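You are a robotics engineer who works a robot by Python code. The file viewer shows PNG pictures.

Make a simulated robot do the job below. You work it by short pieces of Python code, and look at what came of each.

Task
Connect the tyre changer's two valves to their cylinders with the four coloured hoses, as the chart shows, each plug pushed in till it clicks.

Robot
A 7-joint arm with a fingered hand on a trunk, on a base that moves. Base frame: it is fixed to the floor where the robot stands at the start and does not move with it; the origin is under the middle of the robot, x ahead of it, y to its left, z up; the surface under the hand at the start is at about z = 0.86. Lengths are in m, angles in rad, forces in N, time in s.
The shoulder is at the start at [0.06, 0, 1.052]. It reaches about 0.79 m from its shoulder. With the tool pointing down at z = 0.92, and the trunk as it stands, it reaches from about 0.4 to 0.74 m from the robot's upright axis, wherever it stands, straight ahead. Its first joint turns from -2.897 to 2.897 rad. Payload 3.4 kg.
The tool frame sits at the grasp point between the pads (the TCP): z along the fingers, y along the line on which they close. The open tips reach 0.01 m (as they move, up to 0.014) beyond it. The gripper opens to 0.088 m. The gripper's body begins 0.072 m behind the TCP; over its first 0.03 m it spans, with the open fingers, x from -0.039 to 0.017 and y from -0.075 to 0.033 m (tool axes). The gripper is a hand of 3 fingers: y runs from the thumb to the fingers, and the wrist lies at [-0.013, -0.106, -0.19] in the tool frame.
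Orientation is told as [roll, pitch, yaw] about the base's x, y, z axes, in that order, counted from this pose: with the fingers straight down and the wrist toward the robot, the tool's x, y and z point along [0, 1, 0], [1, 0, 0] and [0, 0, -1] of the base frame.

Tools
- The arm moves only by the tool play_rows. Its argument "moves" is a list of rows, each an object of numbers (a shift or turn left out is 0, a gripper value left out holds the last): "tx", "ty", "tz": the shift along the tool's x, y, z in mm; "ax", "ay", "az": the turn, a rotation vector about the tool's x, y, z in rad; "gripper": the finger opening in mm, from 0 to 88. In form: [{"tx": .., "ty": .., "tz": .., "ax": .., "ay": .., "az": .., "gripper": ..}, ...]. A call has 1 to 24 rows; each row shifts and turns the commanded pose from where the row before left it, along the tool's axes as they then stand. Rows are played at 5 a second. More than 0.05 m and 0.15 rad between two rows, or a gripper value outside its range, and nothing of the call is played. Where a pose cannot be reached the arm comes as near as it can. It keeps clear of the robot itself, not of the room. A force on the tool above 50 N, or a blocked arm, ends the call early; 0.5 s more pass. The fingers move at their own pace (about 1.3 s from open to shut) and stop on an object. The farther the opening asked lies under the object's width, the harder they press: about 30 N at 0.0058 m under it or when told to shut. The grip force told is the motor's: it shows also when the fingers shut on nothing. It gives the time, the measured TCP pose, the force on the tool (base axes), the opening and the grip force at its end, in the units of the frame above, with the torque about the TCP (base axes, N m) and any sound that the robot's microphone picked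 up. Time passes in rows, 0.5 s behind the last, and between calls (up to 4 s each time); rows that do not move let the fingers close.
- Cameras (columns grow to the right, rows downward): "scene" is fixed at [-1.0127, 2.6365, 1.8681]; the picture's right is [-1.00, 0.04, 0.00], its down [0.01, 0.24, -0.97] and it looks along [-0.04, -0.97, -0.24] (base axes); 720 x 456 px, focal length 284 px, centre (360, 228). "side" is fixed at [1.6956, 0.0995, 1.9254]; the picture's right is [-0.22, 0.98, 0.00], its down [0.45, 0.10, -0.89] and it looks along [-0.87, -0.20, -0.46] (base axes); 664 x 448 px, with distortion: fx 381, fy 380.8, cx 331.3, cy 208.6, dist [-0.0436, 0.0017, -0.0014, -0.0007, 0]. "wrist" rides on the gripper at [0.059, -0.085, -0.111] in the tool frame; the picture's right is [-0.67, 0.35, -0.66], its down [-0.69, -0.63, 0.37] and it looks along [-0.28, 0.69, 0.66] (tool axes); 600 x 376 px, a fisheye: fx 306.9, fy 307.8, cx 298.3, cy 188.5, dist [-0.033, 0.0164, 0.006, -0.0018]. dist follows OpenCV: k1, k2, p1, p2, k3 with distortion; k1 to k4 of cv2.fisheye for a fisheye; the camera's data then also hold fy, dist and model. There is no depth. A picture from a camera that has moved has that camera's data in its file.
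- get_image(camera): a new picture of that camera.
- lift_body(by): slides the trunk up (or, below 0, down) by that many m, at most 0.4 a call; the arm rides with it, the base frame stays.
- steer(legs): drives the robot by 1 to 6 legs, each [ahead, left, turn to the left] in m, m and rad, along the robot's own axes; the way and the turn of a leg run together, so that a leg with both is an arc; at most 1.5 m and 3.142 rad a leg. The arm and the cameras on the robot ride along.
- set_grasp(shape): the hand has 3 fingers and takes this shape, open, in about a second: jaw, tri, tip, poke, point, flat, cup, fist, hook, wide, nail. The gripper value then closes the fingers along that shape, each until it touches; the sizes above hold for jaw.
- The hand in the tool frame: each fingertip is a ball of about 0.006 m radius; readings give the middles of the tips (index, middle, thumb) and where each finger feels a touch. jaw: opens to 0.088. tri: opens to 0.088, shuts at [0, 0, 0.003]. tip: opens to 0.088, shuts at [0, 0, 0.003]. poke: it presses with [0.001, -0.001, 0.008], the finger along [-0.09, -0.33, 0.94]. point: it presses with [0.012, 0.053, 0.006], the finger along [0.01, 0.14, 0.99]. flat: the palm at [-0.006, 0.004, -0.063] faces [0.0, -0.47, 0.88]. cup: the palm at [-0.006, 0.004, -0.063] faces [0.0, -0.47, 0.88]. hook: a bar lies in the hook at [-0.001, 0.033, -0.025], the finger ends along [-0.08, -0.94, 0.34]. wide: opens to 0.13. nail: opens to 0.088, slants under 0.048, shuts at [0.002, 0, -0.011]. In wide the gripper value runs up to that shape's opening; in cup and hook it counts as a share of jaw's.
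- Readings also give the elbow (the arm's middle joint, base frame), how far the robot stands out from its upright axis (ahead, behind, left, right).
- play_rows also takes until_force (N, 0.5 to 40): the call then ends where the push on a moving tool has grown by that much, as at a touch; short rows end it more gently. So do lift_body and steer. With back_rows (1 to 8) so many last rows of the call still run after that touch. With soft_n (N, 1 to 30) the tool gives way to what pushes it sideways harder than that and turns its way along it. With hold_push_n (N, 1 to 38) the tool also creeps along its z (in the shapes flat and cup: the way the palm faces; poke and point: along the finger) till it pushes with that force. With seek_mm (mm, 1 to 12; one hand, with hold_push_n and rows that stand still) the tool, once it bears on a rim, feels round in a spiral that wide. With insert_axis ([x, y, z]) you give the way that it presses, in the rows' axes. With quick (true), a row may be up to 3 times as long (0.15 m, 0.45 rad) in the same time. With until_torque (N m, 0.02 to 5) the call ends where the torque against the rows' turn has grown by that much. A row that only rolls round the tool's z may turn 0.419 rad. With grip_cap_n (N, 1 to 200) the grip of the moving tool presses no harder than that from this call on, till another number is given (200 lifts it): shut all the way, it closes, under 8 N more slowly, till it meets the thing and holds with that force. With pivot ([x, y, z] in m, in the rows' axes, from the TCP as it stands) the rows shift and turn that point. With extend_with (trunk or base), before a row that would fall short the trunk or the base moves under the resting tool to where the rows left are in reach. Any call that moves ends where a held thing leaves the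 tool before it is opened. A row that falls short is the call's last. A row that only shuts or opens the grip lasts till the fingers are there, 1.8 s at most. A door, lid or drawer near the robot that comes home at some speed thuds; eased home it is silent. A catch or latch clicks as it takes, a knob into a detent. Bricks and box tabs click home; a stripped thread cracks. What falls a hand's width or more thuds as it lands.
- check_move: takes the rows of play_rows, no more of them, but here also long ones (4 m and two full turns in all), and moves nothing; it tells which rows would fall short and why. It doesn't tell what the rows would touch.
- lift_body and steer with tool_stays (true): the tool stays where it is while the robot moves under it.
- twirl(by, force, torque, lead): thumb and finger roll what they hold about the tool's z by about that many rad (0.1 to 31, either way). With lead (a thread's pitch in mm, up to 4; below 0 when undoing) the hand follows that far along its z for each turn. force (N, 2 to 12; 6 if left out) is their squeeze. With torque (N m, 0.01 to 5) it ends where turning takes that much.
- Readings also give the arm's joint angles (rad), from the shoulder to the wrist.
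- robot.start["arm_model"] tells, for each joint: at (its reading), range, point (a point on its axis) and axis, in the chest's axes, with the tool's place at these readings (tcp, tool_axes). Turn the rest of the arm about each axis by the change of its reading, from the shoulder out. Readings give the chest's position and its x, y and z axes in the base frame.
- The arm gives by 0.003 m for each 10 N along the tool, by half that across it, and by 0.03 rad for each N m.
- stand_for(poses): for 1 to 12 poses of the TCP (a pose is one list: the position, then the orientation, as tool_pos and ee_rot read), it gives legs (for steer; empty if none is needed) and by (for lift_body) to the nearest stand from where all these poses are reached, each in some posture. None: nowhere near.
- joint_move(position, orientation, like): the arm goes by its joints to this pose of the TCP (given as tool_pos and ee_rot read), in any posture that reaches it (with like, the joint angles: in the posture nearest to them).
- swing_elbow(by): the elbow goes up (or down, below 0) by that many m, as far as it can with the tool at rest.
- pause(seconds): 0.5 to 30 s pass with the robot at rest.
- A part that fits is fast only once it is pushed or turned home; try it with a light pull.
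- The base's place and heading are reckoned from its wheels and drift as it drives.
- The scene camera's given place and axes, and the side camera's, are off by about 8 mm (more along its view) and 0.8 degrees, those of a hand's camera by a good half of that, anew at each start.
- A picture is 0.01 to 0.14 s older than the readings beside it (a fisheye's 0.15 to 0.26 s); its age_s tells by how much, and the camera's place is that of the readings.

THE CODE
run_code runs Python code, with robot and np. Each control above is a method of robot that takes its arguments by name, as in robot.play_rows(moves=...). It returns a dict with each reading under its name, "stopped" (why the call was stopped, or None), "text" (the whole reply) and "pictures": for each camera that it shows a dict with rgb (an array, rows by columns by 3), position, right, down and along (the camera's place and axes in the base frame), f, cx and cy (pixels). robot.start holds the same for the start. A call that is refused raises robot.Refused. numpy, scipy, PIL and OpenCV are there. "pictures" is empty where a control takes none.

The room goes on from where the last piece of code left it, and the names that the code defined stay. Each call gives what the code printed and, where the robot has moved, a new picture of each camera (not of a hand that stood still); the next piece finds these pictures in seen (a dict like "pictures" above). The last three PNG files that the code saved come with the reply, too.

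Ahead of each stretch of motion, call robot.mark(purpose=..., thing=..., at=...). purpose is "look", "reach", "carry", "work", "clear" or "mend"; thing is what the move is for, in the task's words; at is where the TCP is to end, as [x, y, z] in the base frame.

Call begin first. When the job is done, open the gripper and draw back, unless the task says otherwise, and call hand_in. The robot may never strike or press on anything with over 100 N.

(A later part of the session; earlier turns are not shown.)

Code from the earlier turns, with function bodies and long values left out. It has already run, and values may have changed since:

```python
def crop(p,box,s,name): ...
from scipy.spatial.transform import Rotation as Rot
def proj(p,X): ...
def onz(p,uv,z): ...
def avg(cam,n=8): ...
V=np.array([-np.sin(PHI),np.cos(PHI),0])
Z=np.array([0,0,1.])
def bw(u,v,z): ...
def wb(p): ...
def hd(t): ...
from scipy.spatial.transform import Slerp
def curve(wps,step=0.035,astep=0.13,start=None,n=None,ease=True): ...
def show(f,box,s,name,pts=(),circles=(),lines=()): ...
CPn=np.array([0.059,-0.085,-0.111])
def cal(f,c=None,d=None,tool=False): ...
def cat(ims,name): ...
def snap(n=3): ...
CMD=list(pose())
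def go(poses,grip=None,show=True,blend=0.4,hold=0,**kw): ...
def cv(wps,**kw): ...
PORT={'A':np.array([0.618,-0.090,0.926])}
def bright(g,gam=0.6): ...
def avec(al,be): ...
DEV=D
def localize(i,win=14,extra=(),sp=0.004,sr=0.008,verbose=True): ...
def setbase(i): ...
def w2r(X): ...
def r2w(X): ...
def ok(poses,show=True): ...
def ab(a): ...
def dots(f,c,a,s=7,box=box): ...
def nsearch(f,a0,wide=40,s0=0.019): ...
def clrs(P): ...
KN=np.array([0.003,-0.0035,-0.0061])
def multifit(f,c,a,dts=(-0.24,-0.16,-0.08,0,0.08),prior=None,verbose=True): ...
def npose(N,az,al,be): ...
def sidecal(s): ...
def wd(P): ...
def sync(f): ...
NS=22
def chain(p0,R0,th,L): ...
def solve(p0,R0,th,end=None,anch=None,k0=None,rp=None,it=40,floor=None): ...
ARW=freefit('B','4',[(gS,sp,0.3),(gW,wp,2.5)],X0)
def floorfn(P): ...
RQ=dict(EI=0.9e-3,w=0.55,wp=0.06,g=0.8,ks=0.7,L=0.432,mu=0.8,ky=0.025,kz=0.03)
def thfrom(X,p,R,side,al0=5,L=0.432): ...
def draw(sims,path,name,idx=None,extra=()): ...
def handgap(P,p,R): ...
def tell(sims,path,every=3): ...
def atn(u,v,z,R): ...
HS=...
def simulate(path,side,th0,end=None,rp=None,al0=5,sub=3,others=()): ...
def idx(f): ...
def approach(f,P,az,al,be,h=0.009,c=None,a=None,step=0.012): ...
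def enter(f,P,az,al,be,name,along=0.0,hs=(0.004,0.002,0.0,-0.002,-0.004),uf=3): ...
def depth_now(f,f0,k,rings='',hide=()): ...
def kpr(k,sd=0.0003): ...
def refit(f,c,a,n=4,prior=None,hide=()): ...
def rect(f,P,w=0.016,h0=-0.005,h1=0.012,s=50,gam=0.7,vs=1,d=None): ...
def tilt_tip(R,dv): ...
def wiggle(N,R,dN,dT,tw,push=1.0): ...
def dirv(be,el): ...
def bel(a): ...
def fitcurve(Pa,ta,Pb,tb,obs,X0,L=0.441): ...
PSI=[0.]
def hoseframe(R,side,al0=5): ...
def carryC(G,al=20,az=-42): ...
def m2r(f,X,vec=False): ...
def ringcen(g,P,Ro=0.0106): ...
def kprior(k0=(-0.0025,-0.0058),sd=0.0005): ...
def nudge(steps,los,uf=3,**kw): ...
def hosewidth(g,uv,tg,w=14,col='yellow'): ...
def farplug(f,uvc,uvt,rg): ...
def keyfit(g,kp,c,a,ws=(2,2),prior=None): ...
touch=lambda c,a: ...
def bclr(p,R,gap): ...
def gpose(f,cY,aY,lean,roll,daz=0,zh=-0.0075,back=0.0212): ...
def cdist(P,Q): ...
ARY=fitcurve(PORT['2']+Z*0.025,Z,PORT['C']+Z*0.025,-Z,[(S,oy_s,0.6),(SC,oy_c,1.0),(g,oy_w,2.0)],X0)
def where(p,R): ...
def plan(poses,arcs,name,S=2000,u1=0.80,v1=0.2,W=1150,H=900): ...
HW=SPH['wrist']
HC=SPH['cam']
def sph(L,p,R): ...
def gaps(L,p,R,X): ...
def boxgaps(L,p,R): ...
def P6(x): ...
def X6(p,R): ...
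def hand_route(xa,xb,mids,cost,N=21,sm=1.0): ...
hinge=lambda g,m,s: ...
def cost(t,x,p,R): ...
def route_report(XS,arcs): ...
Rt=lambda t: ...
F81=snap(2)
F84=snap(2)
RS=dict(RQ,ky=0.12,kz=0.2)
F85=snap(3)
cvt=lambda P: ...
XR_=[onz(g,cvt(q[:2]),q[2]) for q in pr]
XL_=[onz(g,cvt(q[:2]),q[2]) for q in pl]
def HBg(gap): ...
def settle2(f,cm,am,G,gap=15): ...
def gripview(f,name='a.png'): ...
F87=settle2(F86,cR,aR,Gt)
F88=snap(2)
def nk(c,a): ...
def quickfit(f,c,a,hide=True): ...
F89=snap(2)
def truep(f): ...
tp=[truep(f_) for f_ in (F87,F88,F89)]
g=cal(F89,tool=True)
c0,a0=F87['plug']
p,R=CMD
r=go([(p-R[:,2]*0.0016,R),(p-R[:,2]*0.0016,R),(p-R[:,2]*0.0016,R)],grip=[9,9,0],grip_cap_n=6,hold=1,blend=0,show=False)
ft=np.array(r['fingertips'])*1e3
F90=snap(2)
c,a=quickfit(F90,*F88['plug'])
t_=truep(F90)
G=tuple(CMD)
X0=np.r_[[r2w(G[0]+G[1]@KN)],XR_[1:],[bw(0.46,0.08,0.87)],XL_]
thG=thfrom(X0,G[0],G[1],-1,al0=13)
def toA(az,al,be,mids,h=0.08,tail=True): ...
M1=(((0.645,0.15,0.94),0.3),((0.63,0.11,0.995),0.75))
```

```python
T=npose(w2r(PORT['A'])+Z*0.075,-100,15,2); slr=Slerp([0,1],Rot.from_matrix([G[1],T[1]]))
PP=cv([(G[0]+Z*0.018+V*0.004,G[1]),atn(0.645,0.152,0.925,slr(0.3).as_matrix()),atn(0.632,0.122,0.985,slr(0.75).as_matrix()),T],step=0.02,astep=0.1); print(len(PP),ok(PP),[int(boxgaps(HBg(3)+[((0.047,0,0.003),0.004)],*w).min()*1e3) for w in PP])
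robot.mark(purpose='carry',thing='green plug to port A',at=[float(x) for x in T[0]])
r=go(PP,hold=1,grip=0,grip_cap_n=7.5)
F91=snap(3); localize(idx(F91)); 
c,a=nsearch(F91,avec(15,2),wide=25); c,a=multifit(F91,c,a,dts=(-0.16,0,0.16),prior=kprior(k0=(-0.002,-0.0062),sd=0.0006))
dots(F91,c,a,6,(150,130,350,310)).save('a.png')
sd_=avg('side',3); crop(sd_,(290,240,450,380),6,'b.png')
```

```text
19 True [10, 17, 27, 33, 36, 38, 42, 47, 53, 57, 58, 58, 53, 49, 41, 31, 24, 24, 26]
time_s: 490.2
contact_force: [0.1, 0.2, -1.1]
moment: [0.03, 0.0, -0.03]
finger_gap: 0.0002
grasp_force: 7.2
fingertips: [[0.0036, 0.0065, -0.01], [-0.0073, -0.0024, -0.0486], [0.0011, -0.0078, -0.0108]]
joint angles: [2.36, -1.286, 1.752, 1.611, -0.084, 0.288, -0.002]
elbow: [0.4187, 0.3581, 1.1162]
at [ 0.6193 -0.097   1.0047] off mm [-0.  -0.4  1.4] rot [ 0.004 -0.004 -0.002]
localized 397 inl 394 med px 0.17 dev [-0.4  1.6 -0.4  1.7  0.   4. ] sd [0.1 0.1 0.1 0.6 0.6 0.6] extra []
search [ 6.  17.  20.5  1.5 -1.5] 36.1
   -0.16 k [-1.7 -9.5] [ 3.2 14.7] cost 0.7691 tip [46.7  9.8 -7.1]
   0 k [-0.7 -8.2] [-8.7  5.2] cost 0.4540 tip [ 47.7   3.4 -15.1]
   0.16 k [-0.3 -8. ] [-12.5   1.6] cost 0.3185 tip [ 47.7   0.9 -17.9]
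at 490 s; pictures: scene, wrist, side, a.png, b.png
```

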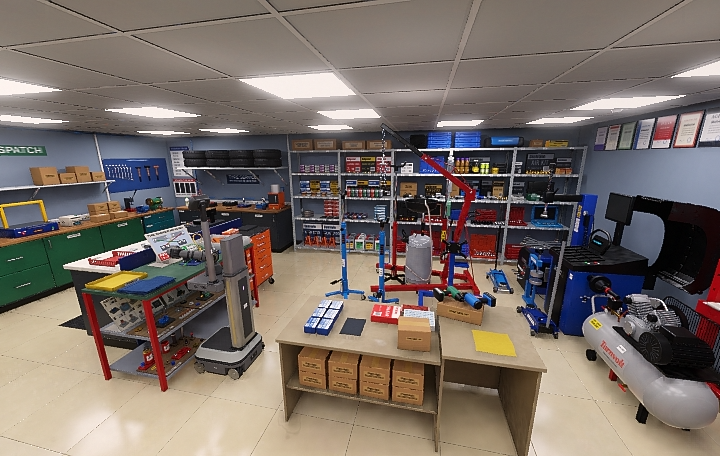

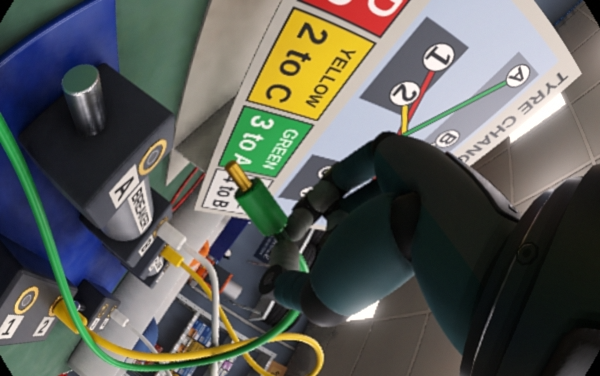

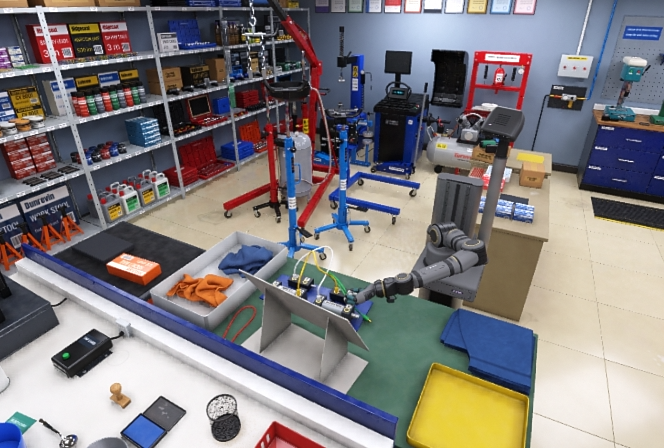

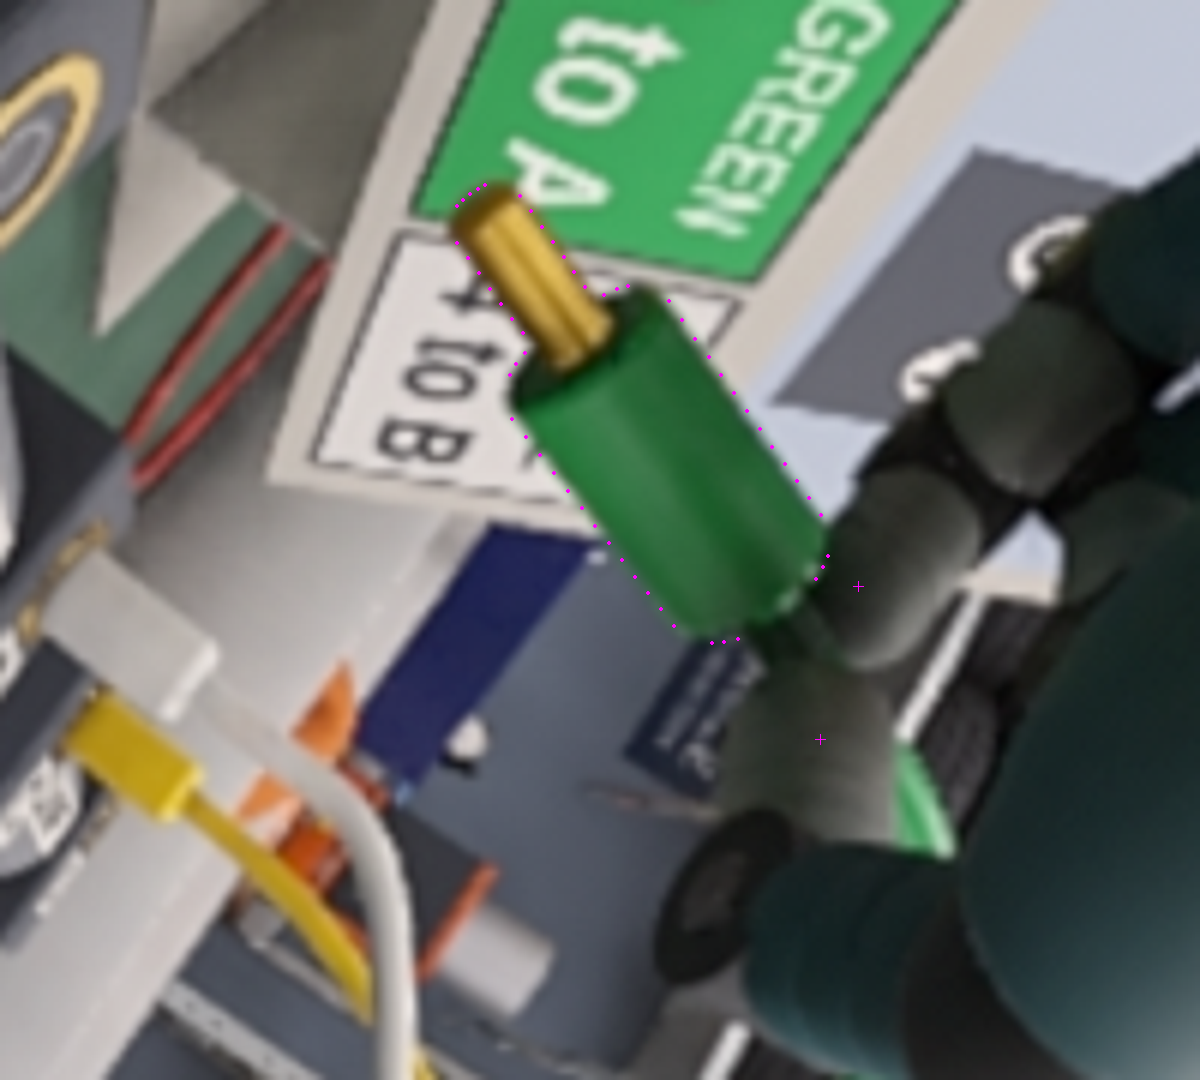

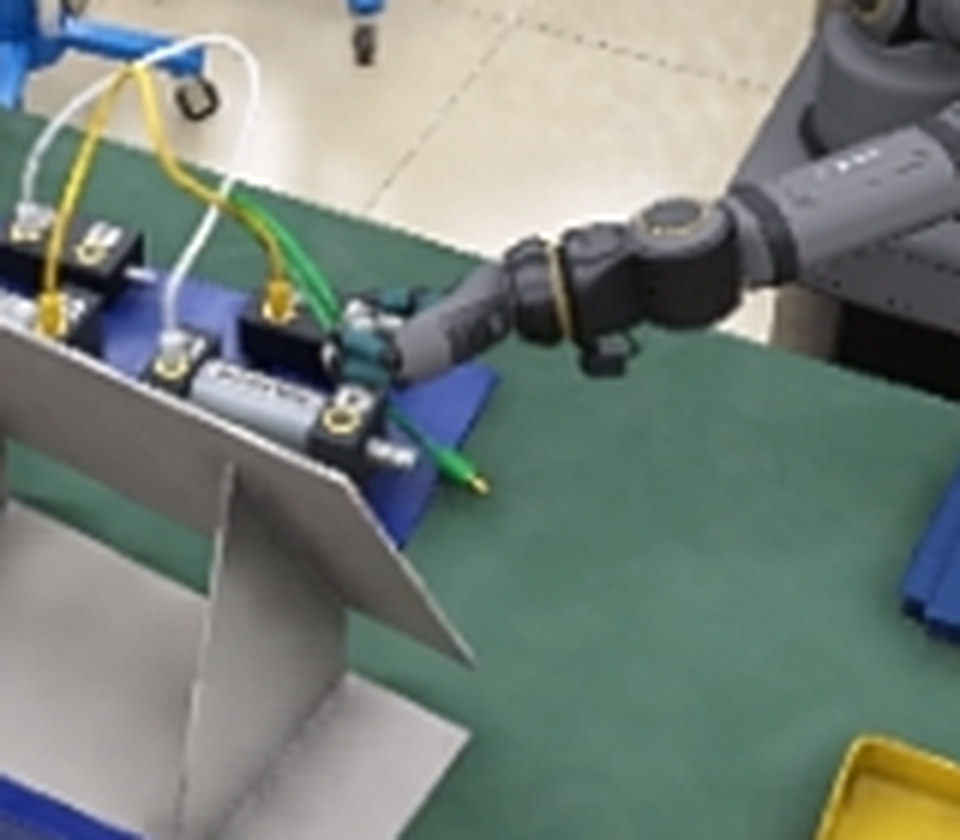

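```python
c,a=multifit(F91,c,a,dts=(0,0.08,0.16,0.24),prior=kprior(k0=(-0.0015,-0.007),sd=0.001))
g91=cal(F91,d=DEV[idx(F91)]); sd_=avg('side',8); gs=sidecal(sd_)
cat([show(bright(gs,0.8),(315,255,385,335),12,None)],'b.png'); cat([show(bright(g91,0.7),(0,0,600,376),2,None,lines=[ARY,ARW])],'a.png')
sc=avg('scene',6); q=proj(sc,np.array([bw(0.55,0.05,0.97)]))[0]; crop(sc,(int(q[0]-35),int(q[1]-25),int(q[0]+35),int(q[1]+25)),14,'c.png')
```

```text
0 k [-0.5 -8.2] [-12.5   1.5] cost 0.3651 tip [ 47.7   0.7 -18.2]
   0.08 k [-0.5 -8.2] [-12.4   1.6] cost 0.3666 tip [ 47.7   0.8 -18.1]
   0.16 k [-0.4 -8.1] [-12.9   1.2] cost 0.3658 tip [ 47.7   0.6 -18.3]
   0.24 k [ 0.  -7.5] [-13.9   0.4] cost 0.3917 tip [ 47.5   0.3 -18.6]
at 490 s; pictures: b.png, a.png, c.png
```

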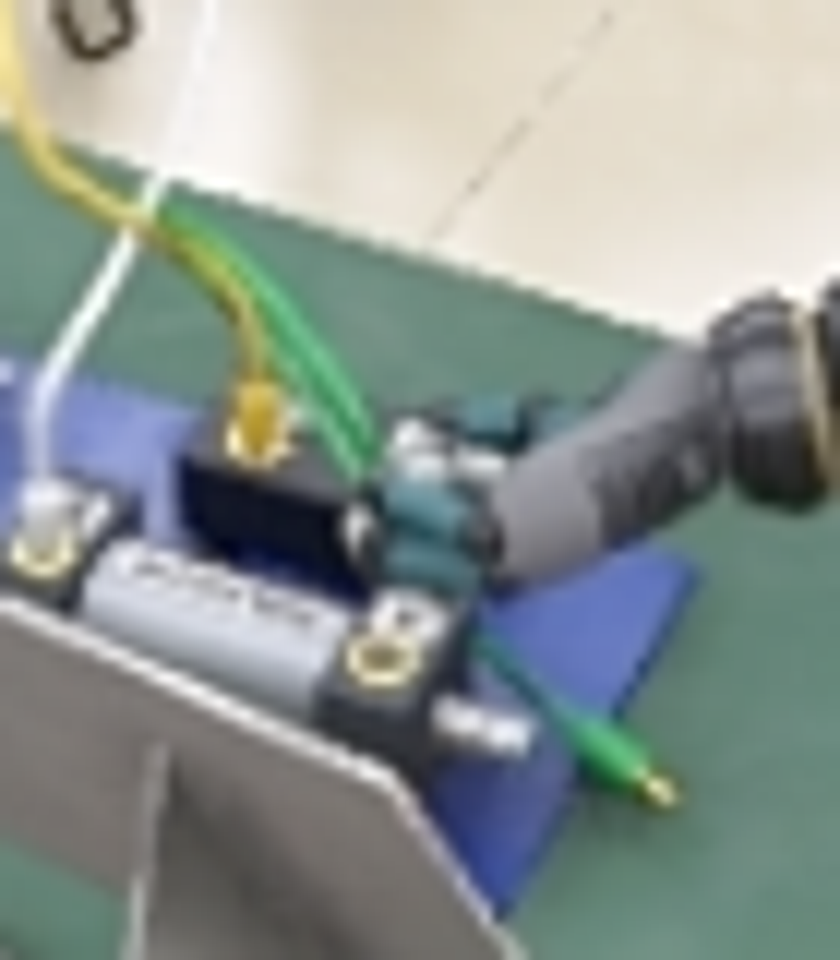

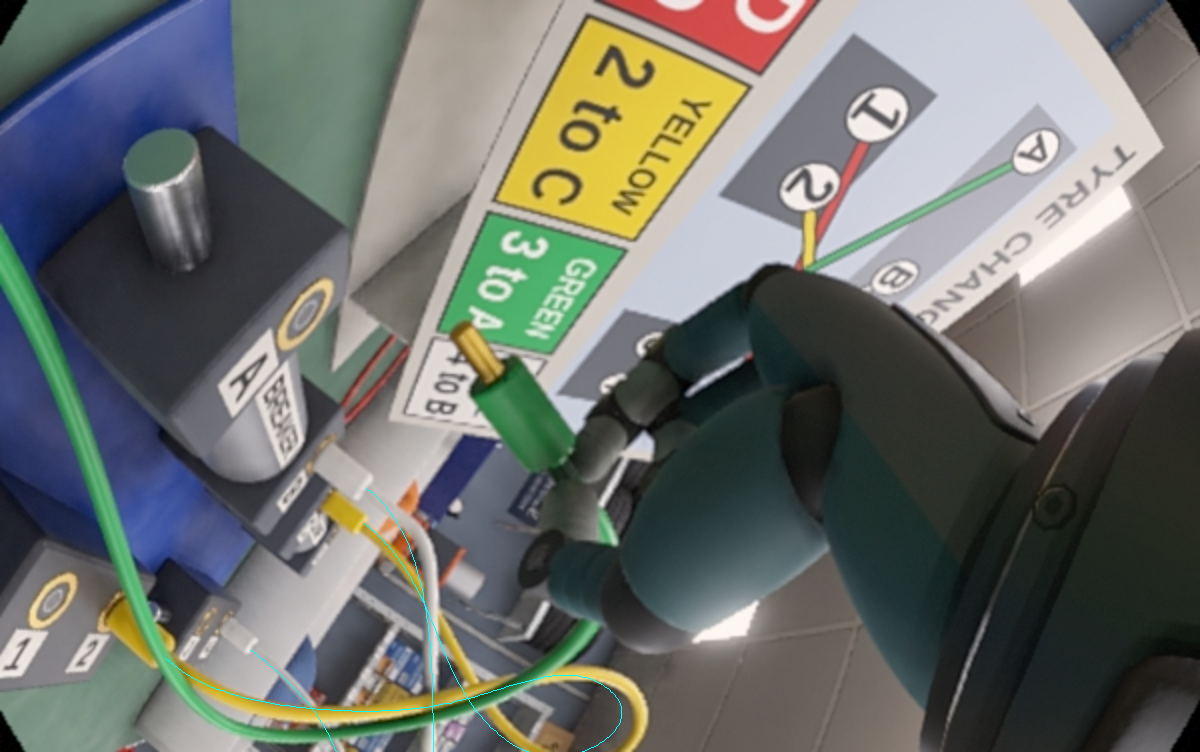

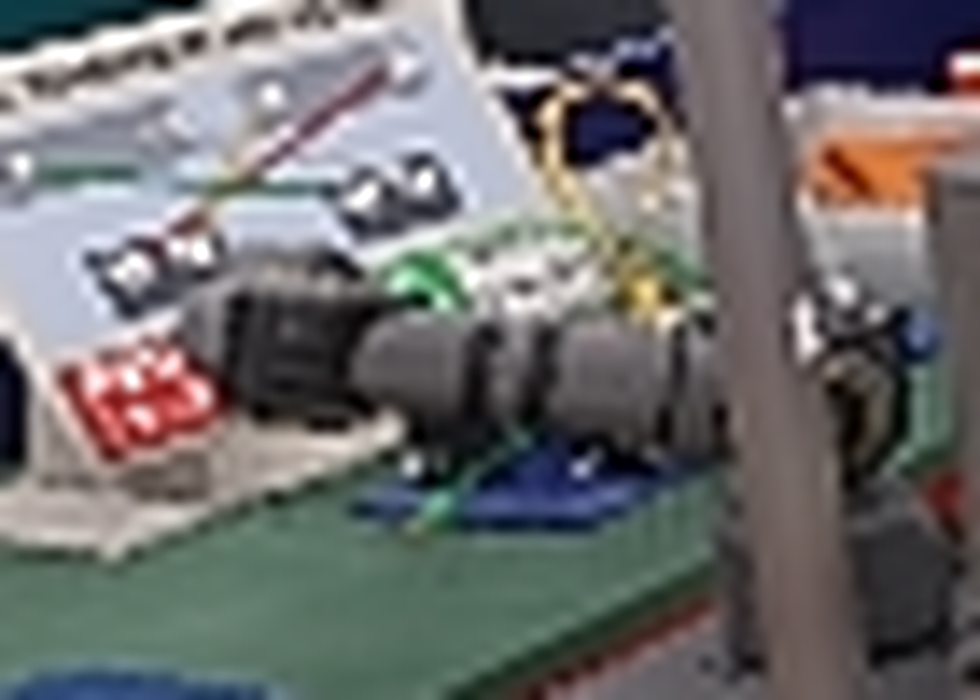

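```python
sync(F91); setbase(idx(F91)); c91,a91=F91['plug']
wpx=np.array([(600,505),(612,560),(595,625),(540,672),(470,705),(380,730),(290,738),(220,720),(170,670),(135,600),(105,510),(75,410),(40,320),(0,240)])/2.
spx=(np.array([(375,455),(330,385),(270,300),(215,240),(165,212),(350,465),(300,385),(490,650),(540,700)],float)+.5)/12-.5+np.array([315,255])
Pa=r2w(F91['tp']+F91['tR']@(c91-a91*0.021)); ta=-(F91['tR']@a91)
tipF=onz(gs,(np.array([672,800.])+.5)/12-.5+np.array([315,255]),0.863); rearF=onz(gs,(np.array([575,730.])+.5)/12-.5+np.array([315,255]),0.876); print(wb(tipF),wb(rearF),np.linalg.norm(tipF-rearF))
tb=(tipF-rearF)/np.linalg.norm(tipF-rearF)
X0=np.array([Pa,bw(0.60,0.02,1.05),bw(0.54,-0.02,1.03),bw(0.51,-0.01,0.96),bw(0.53,0.06,0.90),rearF])
XGc=fitcurve(Pa,ta,rearF,tb,[(g91,wpx,1.5),(gs,spx,0.5)],X0,L=0.432); print(cdist(XGc[::10],ARY),cdist(XGc[::10],ARW))
cat([show(bright(gs,0.8),(315,255,385,335),10,None,lines=[XGc]),show(bright(g91,0.7),(0,0,500,376),2,None,lines=[XGc])],'a.png')
```

```text
[0.57238372 0.15128663 0.863     ] [0.57029429 0.11581184 0.876     ] 0.03783948625508611
cost 18.3 len 0.432
[[ 0.624  0.074  1.004]
 [ 0.621  0.049  1.03 ]
 [ 0.611  0.018  1.044]
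 [ 0.594 -0.014  1.045]
 [ 0.571 -0.039  1.034]
 [ 0.545 -0.051  1.014]
 [ 0.521 -0.046  0.988]
 [ 0.513 -0.027  0.959]
 [ 0.521 -0.003  0.934]
 [ 0.538  0.022  0.916]
 [ 0.555  0.052  0.904]
 [ 0.566  0.083  0.89 ]
 [ 0.57   0.116  0.876]]
(2, [-1, 1, 1]) (5, [1, -5, 3])
at 490 s; pictures: a.png
```

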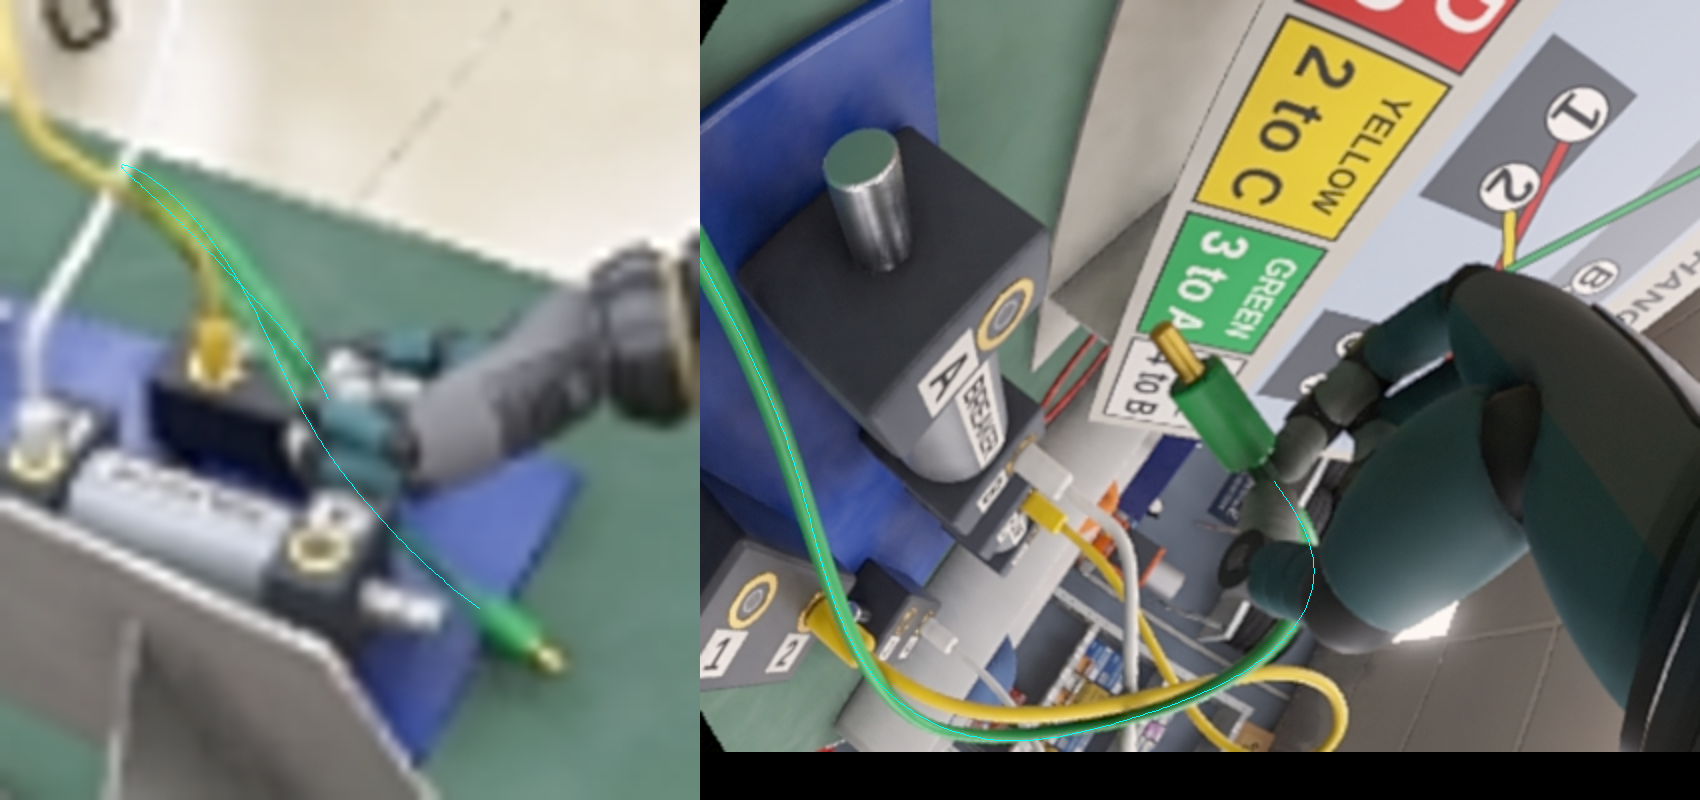

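```python
def sim2(path,side,th0,al0,rp,My=0.008,obst=(),end=None,sub=2,ko=1.0):
    th=th0.copy(); out=[]; Pprev=None; k0=np.array([rp['g']*rp['EI']/0.02,rp['ky'],rp['kz']]); fine=[path[0]]
    for (pa,Ra),(pb,Rb2) in zip(path[:-1],path[1:]):
        sl=Slerp([0,1],Rot.from_matrix([Ra,Rb2])); fine+=[(pa+(pb-pa)*t,sl(t).as_matrix()) for t in np.arange(1,sub+1)/sub]
    OB=np.concatenate([X[::2] for X in obst]) if len(obst) else np.zeros((0,3))
    for j,(p,R) in enumerate(fine):
        p0=r2w(p+R@KN); C=np.r_[np.array([r2w(p+R@x) for x,r in HS]),OB]; RR=np.r_[[r for x,r in HS],np.full(len(OB),0.0075)]
        def fl(P):
            pen,nrm=floorfn(P); D=P[:,None]-C[None]; n=np.linalg.norm(D,axis=2); pp=RR[None]+0.005-n; pp[:2]=-1; k=pp.argmax(1); i=np.arange(len(P)); m=pp[i,k]>pen
            pen[m]=pp[i,k][m]; nrm[m]=(D[i,k]/n[i,k][:,None])[m]; return pen,nrm
        R0=hoseframe(R,side,al0)
        if Pprev is None: Pprev=chain(p0,R0,th,rp['L'])[0]
        pen,_=floorfn(Pprev); wl=rp['w']*rp['L']/NS
        an={i:(Pprev[i],rp['mu']*max(300*pen[i],0.3*wl)) for i in np.nonzero(pen>-0.0005)[0] if i>0}
        for rep in range(4):
            R0=hoseframe(R,side,al0); th,P,Rs=solve(p0,R0,th,end=end,anch=an,k0=k0,rp=rp,it=25,floor=fl); albe=ab(R.T@(-Rs[0][:,0])); dy=np.degrees(My/rp['ky']); dv=albe[0]-al0
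            if abs(dv)<=dy+0.3: break
            al0=albe[0]-np.sign(dv)*dy; th[0]=Rot.from_matrix(hoseframe(R,side,al0).T@Rs[0]).as_rotvec()
        Pprev=P
        if j%sub==0: out.append((P,albe,th.copy(),al0,Rs))
    return out
import time
Pc=[(F90['tp'],F90['tR'])]+PP
for My,kz,mu in ((0.004,0.3,0.6),(0.008,0.3,0.6),(0.004,0.3,0.3)):
    t0=time.time(); RS2=dict(RQ,ky=0.12,kz=kz,mu=mu); S_=sim2(Pc,-1,thG,13,RS2,My,obst=[ARY,ARW]); print(My,mu,round(time.time()-t0)); tell(S_,Pc,2); draw(S_,Pc,'s%d.png'%(My*1000+mu*10),extra=[ARY,ARW,XGc])
```

```text
0.004 0.6 3
0:(14,2|39t) 2:(9,1|44t) 4:(-4,1|48t) 6:(-17,2|51t) 8:(-30,2|54t) 10:(-46,2|57t) 12:(-66,3|58t) 14:(-83,3|60t) 16:(-104,3|60t) 18:(-128,2|57t) 19:(-136,2|56t)
free plug [0.491 0.306 0.867] bearing 87 el -0
0.008 0.6 2
0:(14,2|39t) 2:(10,1|43t) 4:(7,1|45t) 6:(-4,2|48t) 8:(-15,2|51t) 10:(-31,2|54t) 12:(-47,3|57t) 14:(-68,3|58t) 16:(-91,3|59t) 18:(-98,3|59t) 19:(-103,2|58t)
free plug [0.49  0.302 0.867] bearing 87 el 0
0.004 0.3 2
0:(14,2|40t) 2:(9,1|44t) 4:(-3,1|48t) 6:(-17,1|51t) 8:(-30,2|55t) 10:(-46,2|57t) 12:(-65,3|59t) 14:(-85,3|59t) 16:(-102,2|60t) 18:(-128,2|56t) 19:(-138,2|55t)
free plug [0.449 0.29  0.867] bearing 93 el 1
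at 490 s; pictures: s10.png, s14.png, s7.png
```

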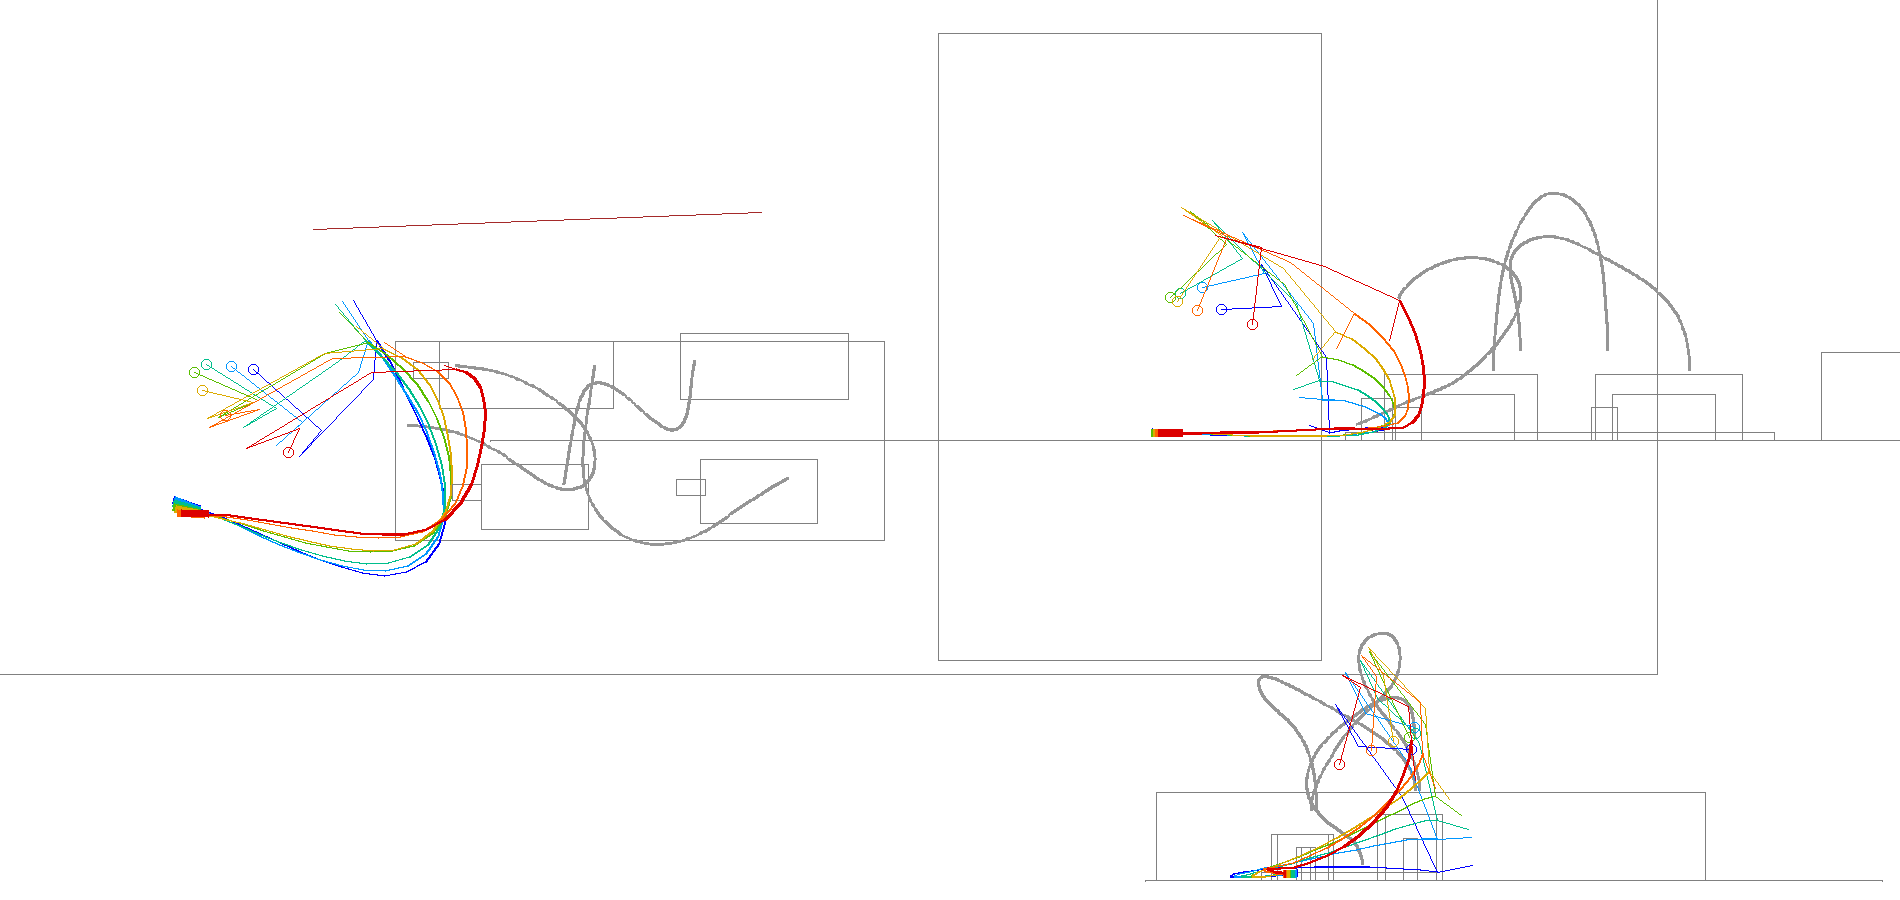

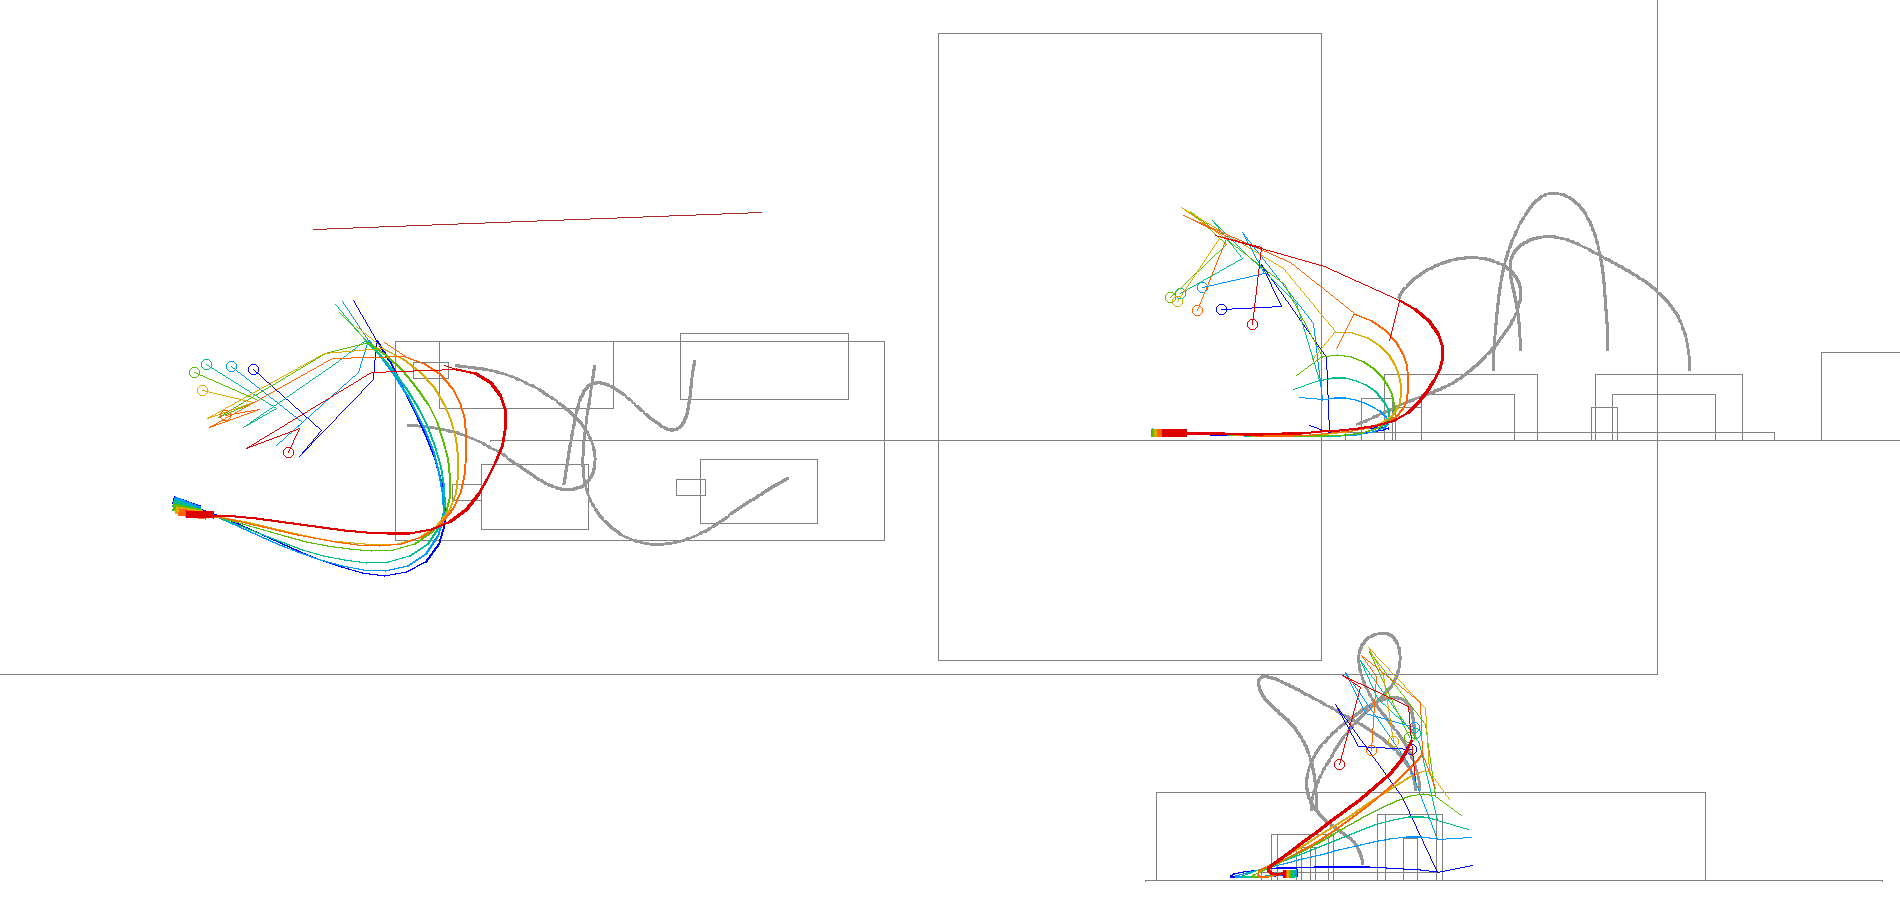

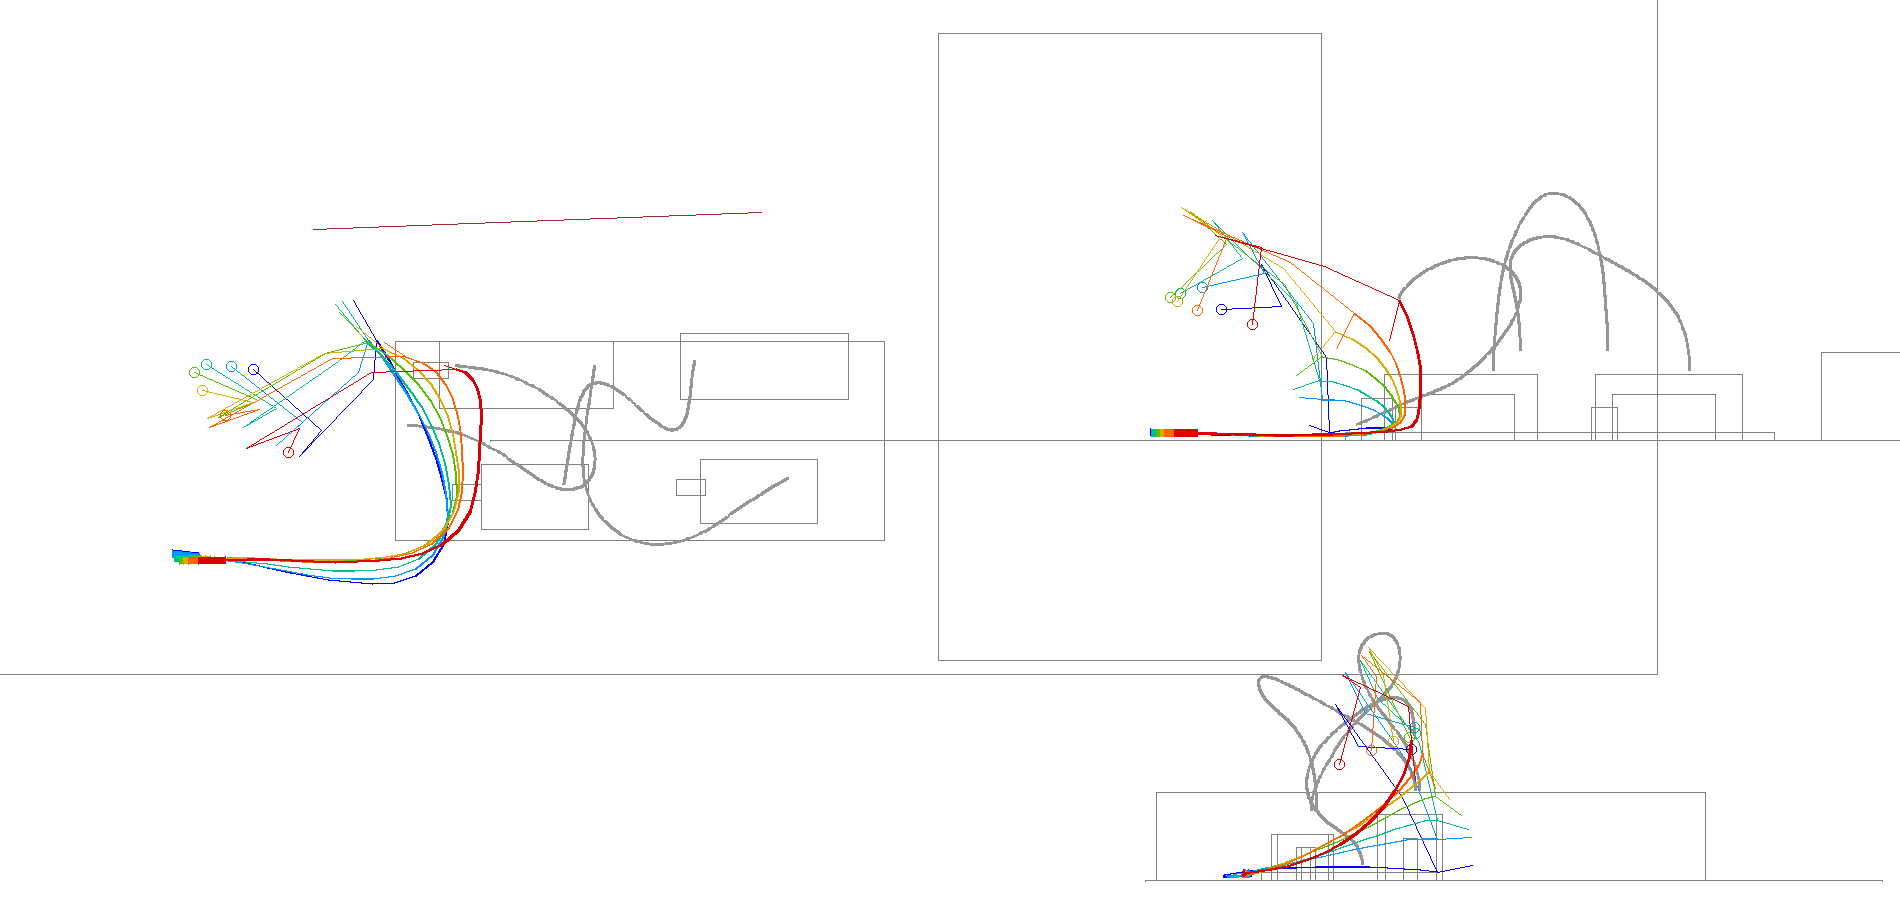

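```python
G=tuple(CMD); thN=thfrom(XGc,G[0],G[1],-1,al0=8)
for ky,kz,psi in ((0.04,0.2,0),(0.06,0.2,0),(0.04,0.2,-30),(0.04,0.2,30),(0.04,0.2,-60)):
    PSI[0]=psi; thN=thfrom(XGc,G[0],G[1],-1,al0=8); RS2=dict(RQ,ky=ky,kz=kz,mu=0.8); S_=sim2([G,G,G,G],-1,thN,8,RS2,9,obst=[ARY,ARW]); P_=S_[-1][0]
    print(ky,kz,psi,S_[-1][1],'rms to fit %.0f'%(np.sqrt((np.linalg.norm(P_[:-1,None]-XGc[None],axis=2).min(1)**2).mean())*1e3),np.round(wb(P_[-1]),3),np.round(wb(P_[10]),3))
```

```text
0.04 0.2 0 [-10.1   1.5] rms to fit 12 [0.567 0.133 0.867] [ 0.543 -0.06   1.006]
0.06 0.2 0 [-5.8  1.7] rms to fit 13 [0.567 0.133 0.867] [ 0.546 -0.06   1.006]
0.04 0.2 -30 [-6.7 -3.2] rms to fit 14 [0.568 0.133 0.867] [ 0.546 -0.06   1.006]
0.04 0.2 30 [-9.2  8.1] rms to fit 12 [0.565 0.133 0.865] [ 0.541 -0.061  1.007]
0.04 0.2 -60 [-0.3 -2.4] rms to fit 17 [0.567 0.133 0.865] [ 0.555 -0.06   1.009]
at 490 s; pictures: none, as the robot has not moved
```

```python
PSI[0]=0; RS2=dict(RQ,ky=0.04,kz=0.2,mu=0.7)
s_=np.linspace(0,1,241); XG2=XGc+np.outer(np.sin(np.pi*s_)**2,V*0.022); thN=thfrom(XG2,G[0],G[1],-1,al0=6)
S0=sim2([G,G,G],-1,thN,6,RS2,9,obst=[ARY,ARW]); thN=S0[-1][2]; print(S0[-1][1],np.round(wb(S0[-1][0][10]),3))
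PA=w2r(PORT['A'])
def test(wps,name=None):
    P=[G]+curve(wps,start=G,step=0.015,astep=0.1); S_=sim2(P,-1,thN,6,RS2,9,obst=[ARY,ARW]); Pe=S_[-1][0]; p,R=P[-1]; a=R@avec(*S_[-1][1]); f=wb(Pe[-1]-Pe[-2])
    print(np.round(X6(p,R)[3:]),'plug',S_[-1][1],'tilt %.0f'%np.degrees(np.arccos(-a[2])),'min al %.0f'%min(s[1][0] for s in S_),'gap',handgap(Pe,p,R),'free',np.round(wb((Pe[-1]+Pe[-2])/2),3),'%.0f'%np.degrees(np.arctan2(f[1],f[0])),'mid',np.round(wb(Pe[10]),3),'camz %.3f'%(p+R@CPn)[2],'box',int(boxgaps(HBg(3)+HC+HW,p-Z*0.014,R).min()*1e3),ok(P[1:],False))
    if name: draw(S_,P,name,extra=[ARY,ARW])
    return S_,P
for az,al,be in ((-100,0,2),(-100,-8,5),(-80,0,5),(-65,0,5),(-65,8,5),(-50,5,5),(-120,-5,0)): test([npose(PA+Z*0.047,az,al,be)])
```

```text
[-11.4   3. ] [ 0.514 -0.044  1.006]
[-100.   -0.    2.] plug [-13.3   2.2] tilt 13 min al -13 gap (51, 'thumb') free [0.565 0.13  0.871] 75 mid [ 0.522 -0.045  1.004] camz 0.921 box 23 True
[-100.   -8.    5.] plug [-14.5   2.5] tilt 7 min al -14 gap (45, 'cam') free [0.565 0.131 0.871] 75 mid [ 0.524 -0.04   1.008] camz 0.911 box 13 True
[-80.   0.   5.] plug [-9.7  4. ] tilt 10 min al -11 gap (47, 'thumb') free [0.566 0.131 0.871] 74 mid [ 0.524 -0.041  1.007] camz 0.925 box 23 True
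[-65.   0.   5.] plug [-17.1   2.7] tilt 17 min al -17 gap (52, 'thumb') free [0.561 0.131 0.872] 95 mid [ 0.603 -0.07   0.965] camz 0.925 box 22 True
[-65.   8.   5.] plug [-5.8  4.7] tilt 14 min al -11 gap (43, 'thumb') free [0.566 0.13  0.871] 74 mid [ 0.527 -0.043  1.005] camz 0.940 box 26 True
[-50.   5.   5.] plug [-14.    4.1] tilt 19 min al -15 gap (48, 'thumb') free [0.562 0.128 0.873] 94 mid [ 0.604 -0.071  0.965] camz 0.935 box 25 True
[-120.   -5.    0.] plug [-15.8   0.7] tilt 11 min al -16 gap (55, 'thumb') free [0.566 0.131 0.871] 74 mid [ 0.519 -0.043  1.004] camz 0.909 box 10 True
at 490 s; pictures: scene, wrist, side
```

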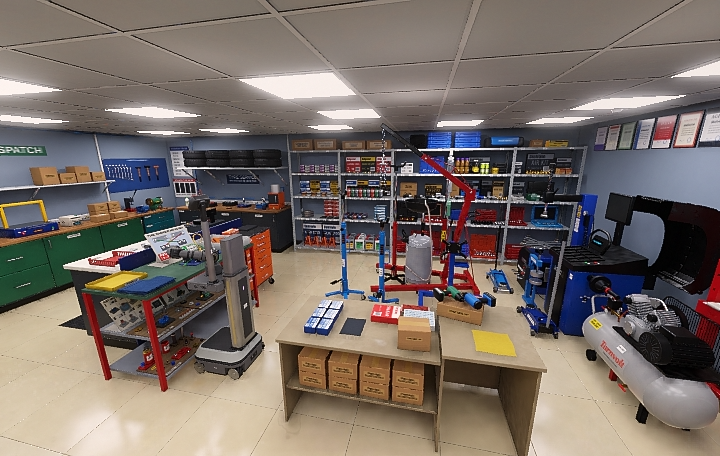

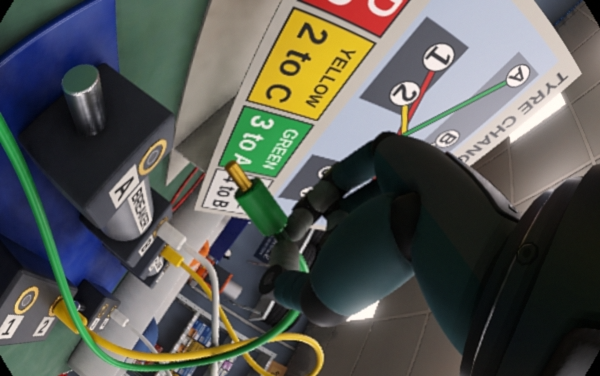

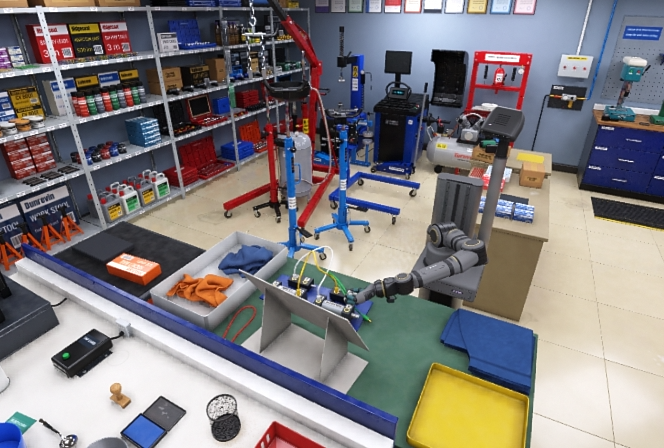

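```python
for f_ in (F85,F91,F81):
    g_=cal(f_,d=DEV[idx(f_)]); rc=ringcen(g_,PORT['A'])
    if rc: los=(PORT['A']-g_['position'])*[1,1,0]; los/=np.linalg.norm(los); print(np.round(wb(rc[0]-PORT['A'])*1e3,2),'along %.1f across %.1f'%((rc[0]-PORT['A'])@los*1e3,(rc[0]-PORT['A'])@np.cross(Z,los)*1e3),round(rc[1]*1e3,2),round(rc[2],2),rc[3],'elev %.0f'%np.degrees(np.arctan2(g_['position'][2]-0.927,np.linalg.norm((PORT['A']-g_['position'])[:2]))))
cat([show(bright(cal(f_,d=DEV[idx(f_)]),0.7),(int(q[0]-28),int(q[1]-28),int(q[0]+28),int(q[1]+28)),10,None,pts=[PORT['A']],lines=[[PORT['A']+0.0106*hd(t) for t in np.linspace(0,6.283,40)]]) for f_ in (F85,F91) for q in [proj(cal(f_,d=DEV[idx(f_)]),PORT['A'])]],'a.png')
```

```text
[ 0.02 -0.29  0.  ] along 0.3 across -0.1 11.25 0.46 64 elev 24
[ 0.06 -0.42  0.  ] along 0.4 across -0.1 11.22 0.48 64 elev 21
[-0.24  0.23  0.  ] along -0.2 across -0.2 11.41 0.31 64 elev 46
at 490 s; pictures: a.png
```

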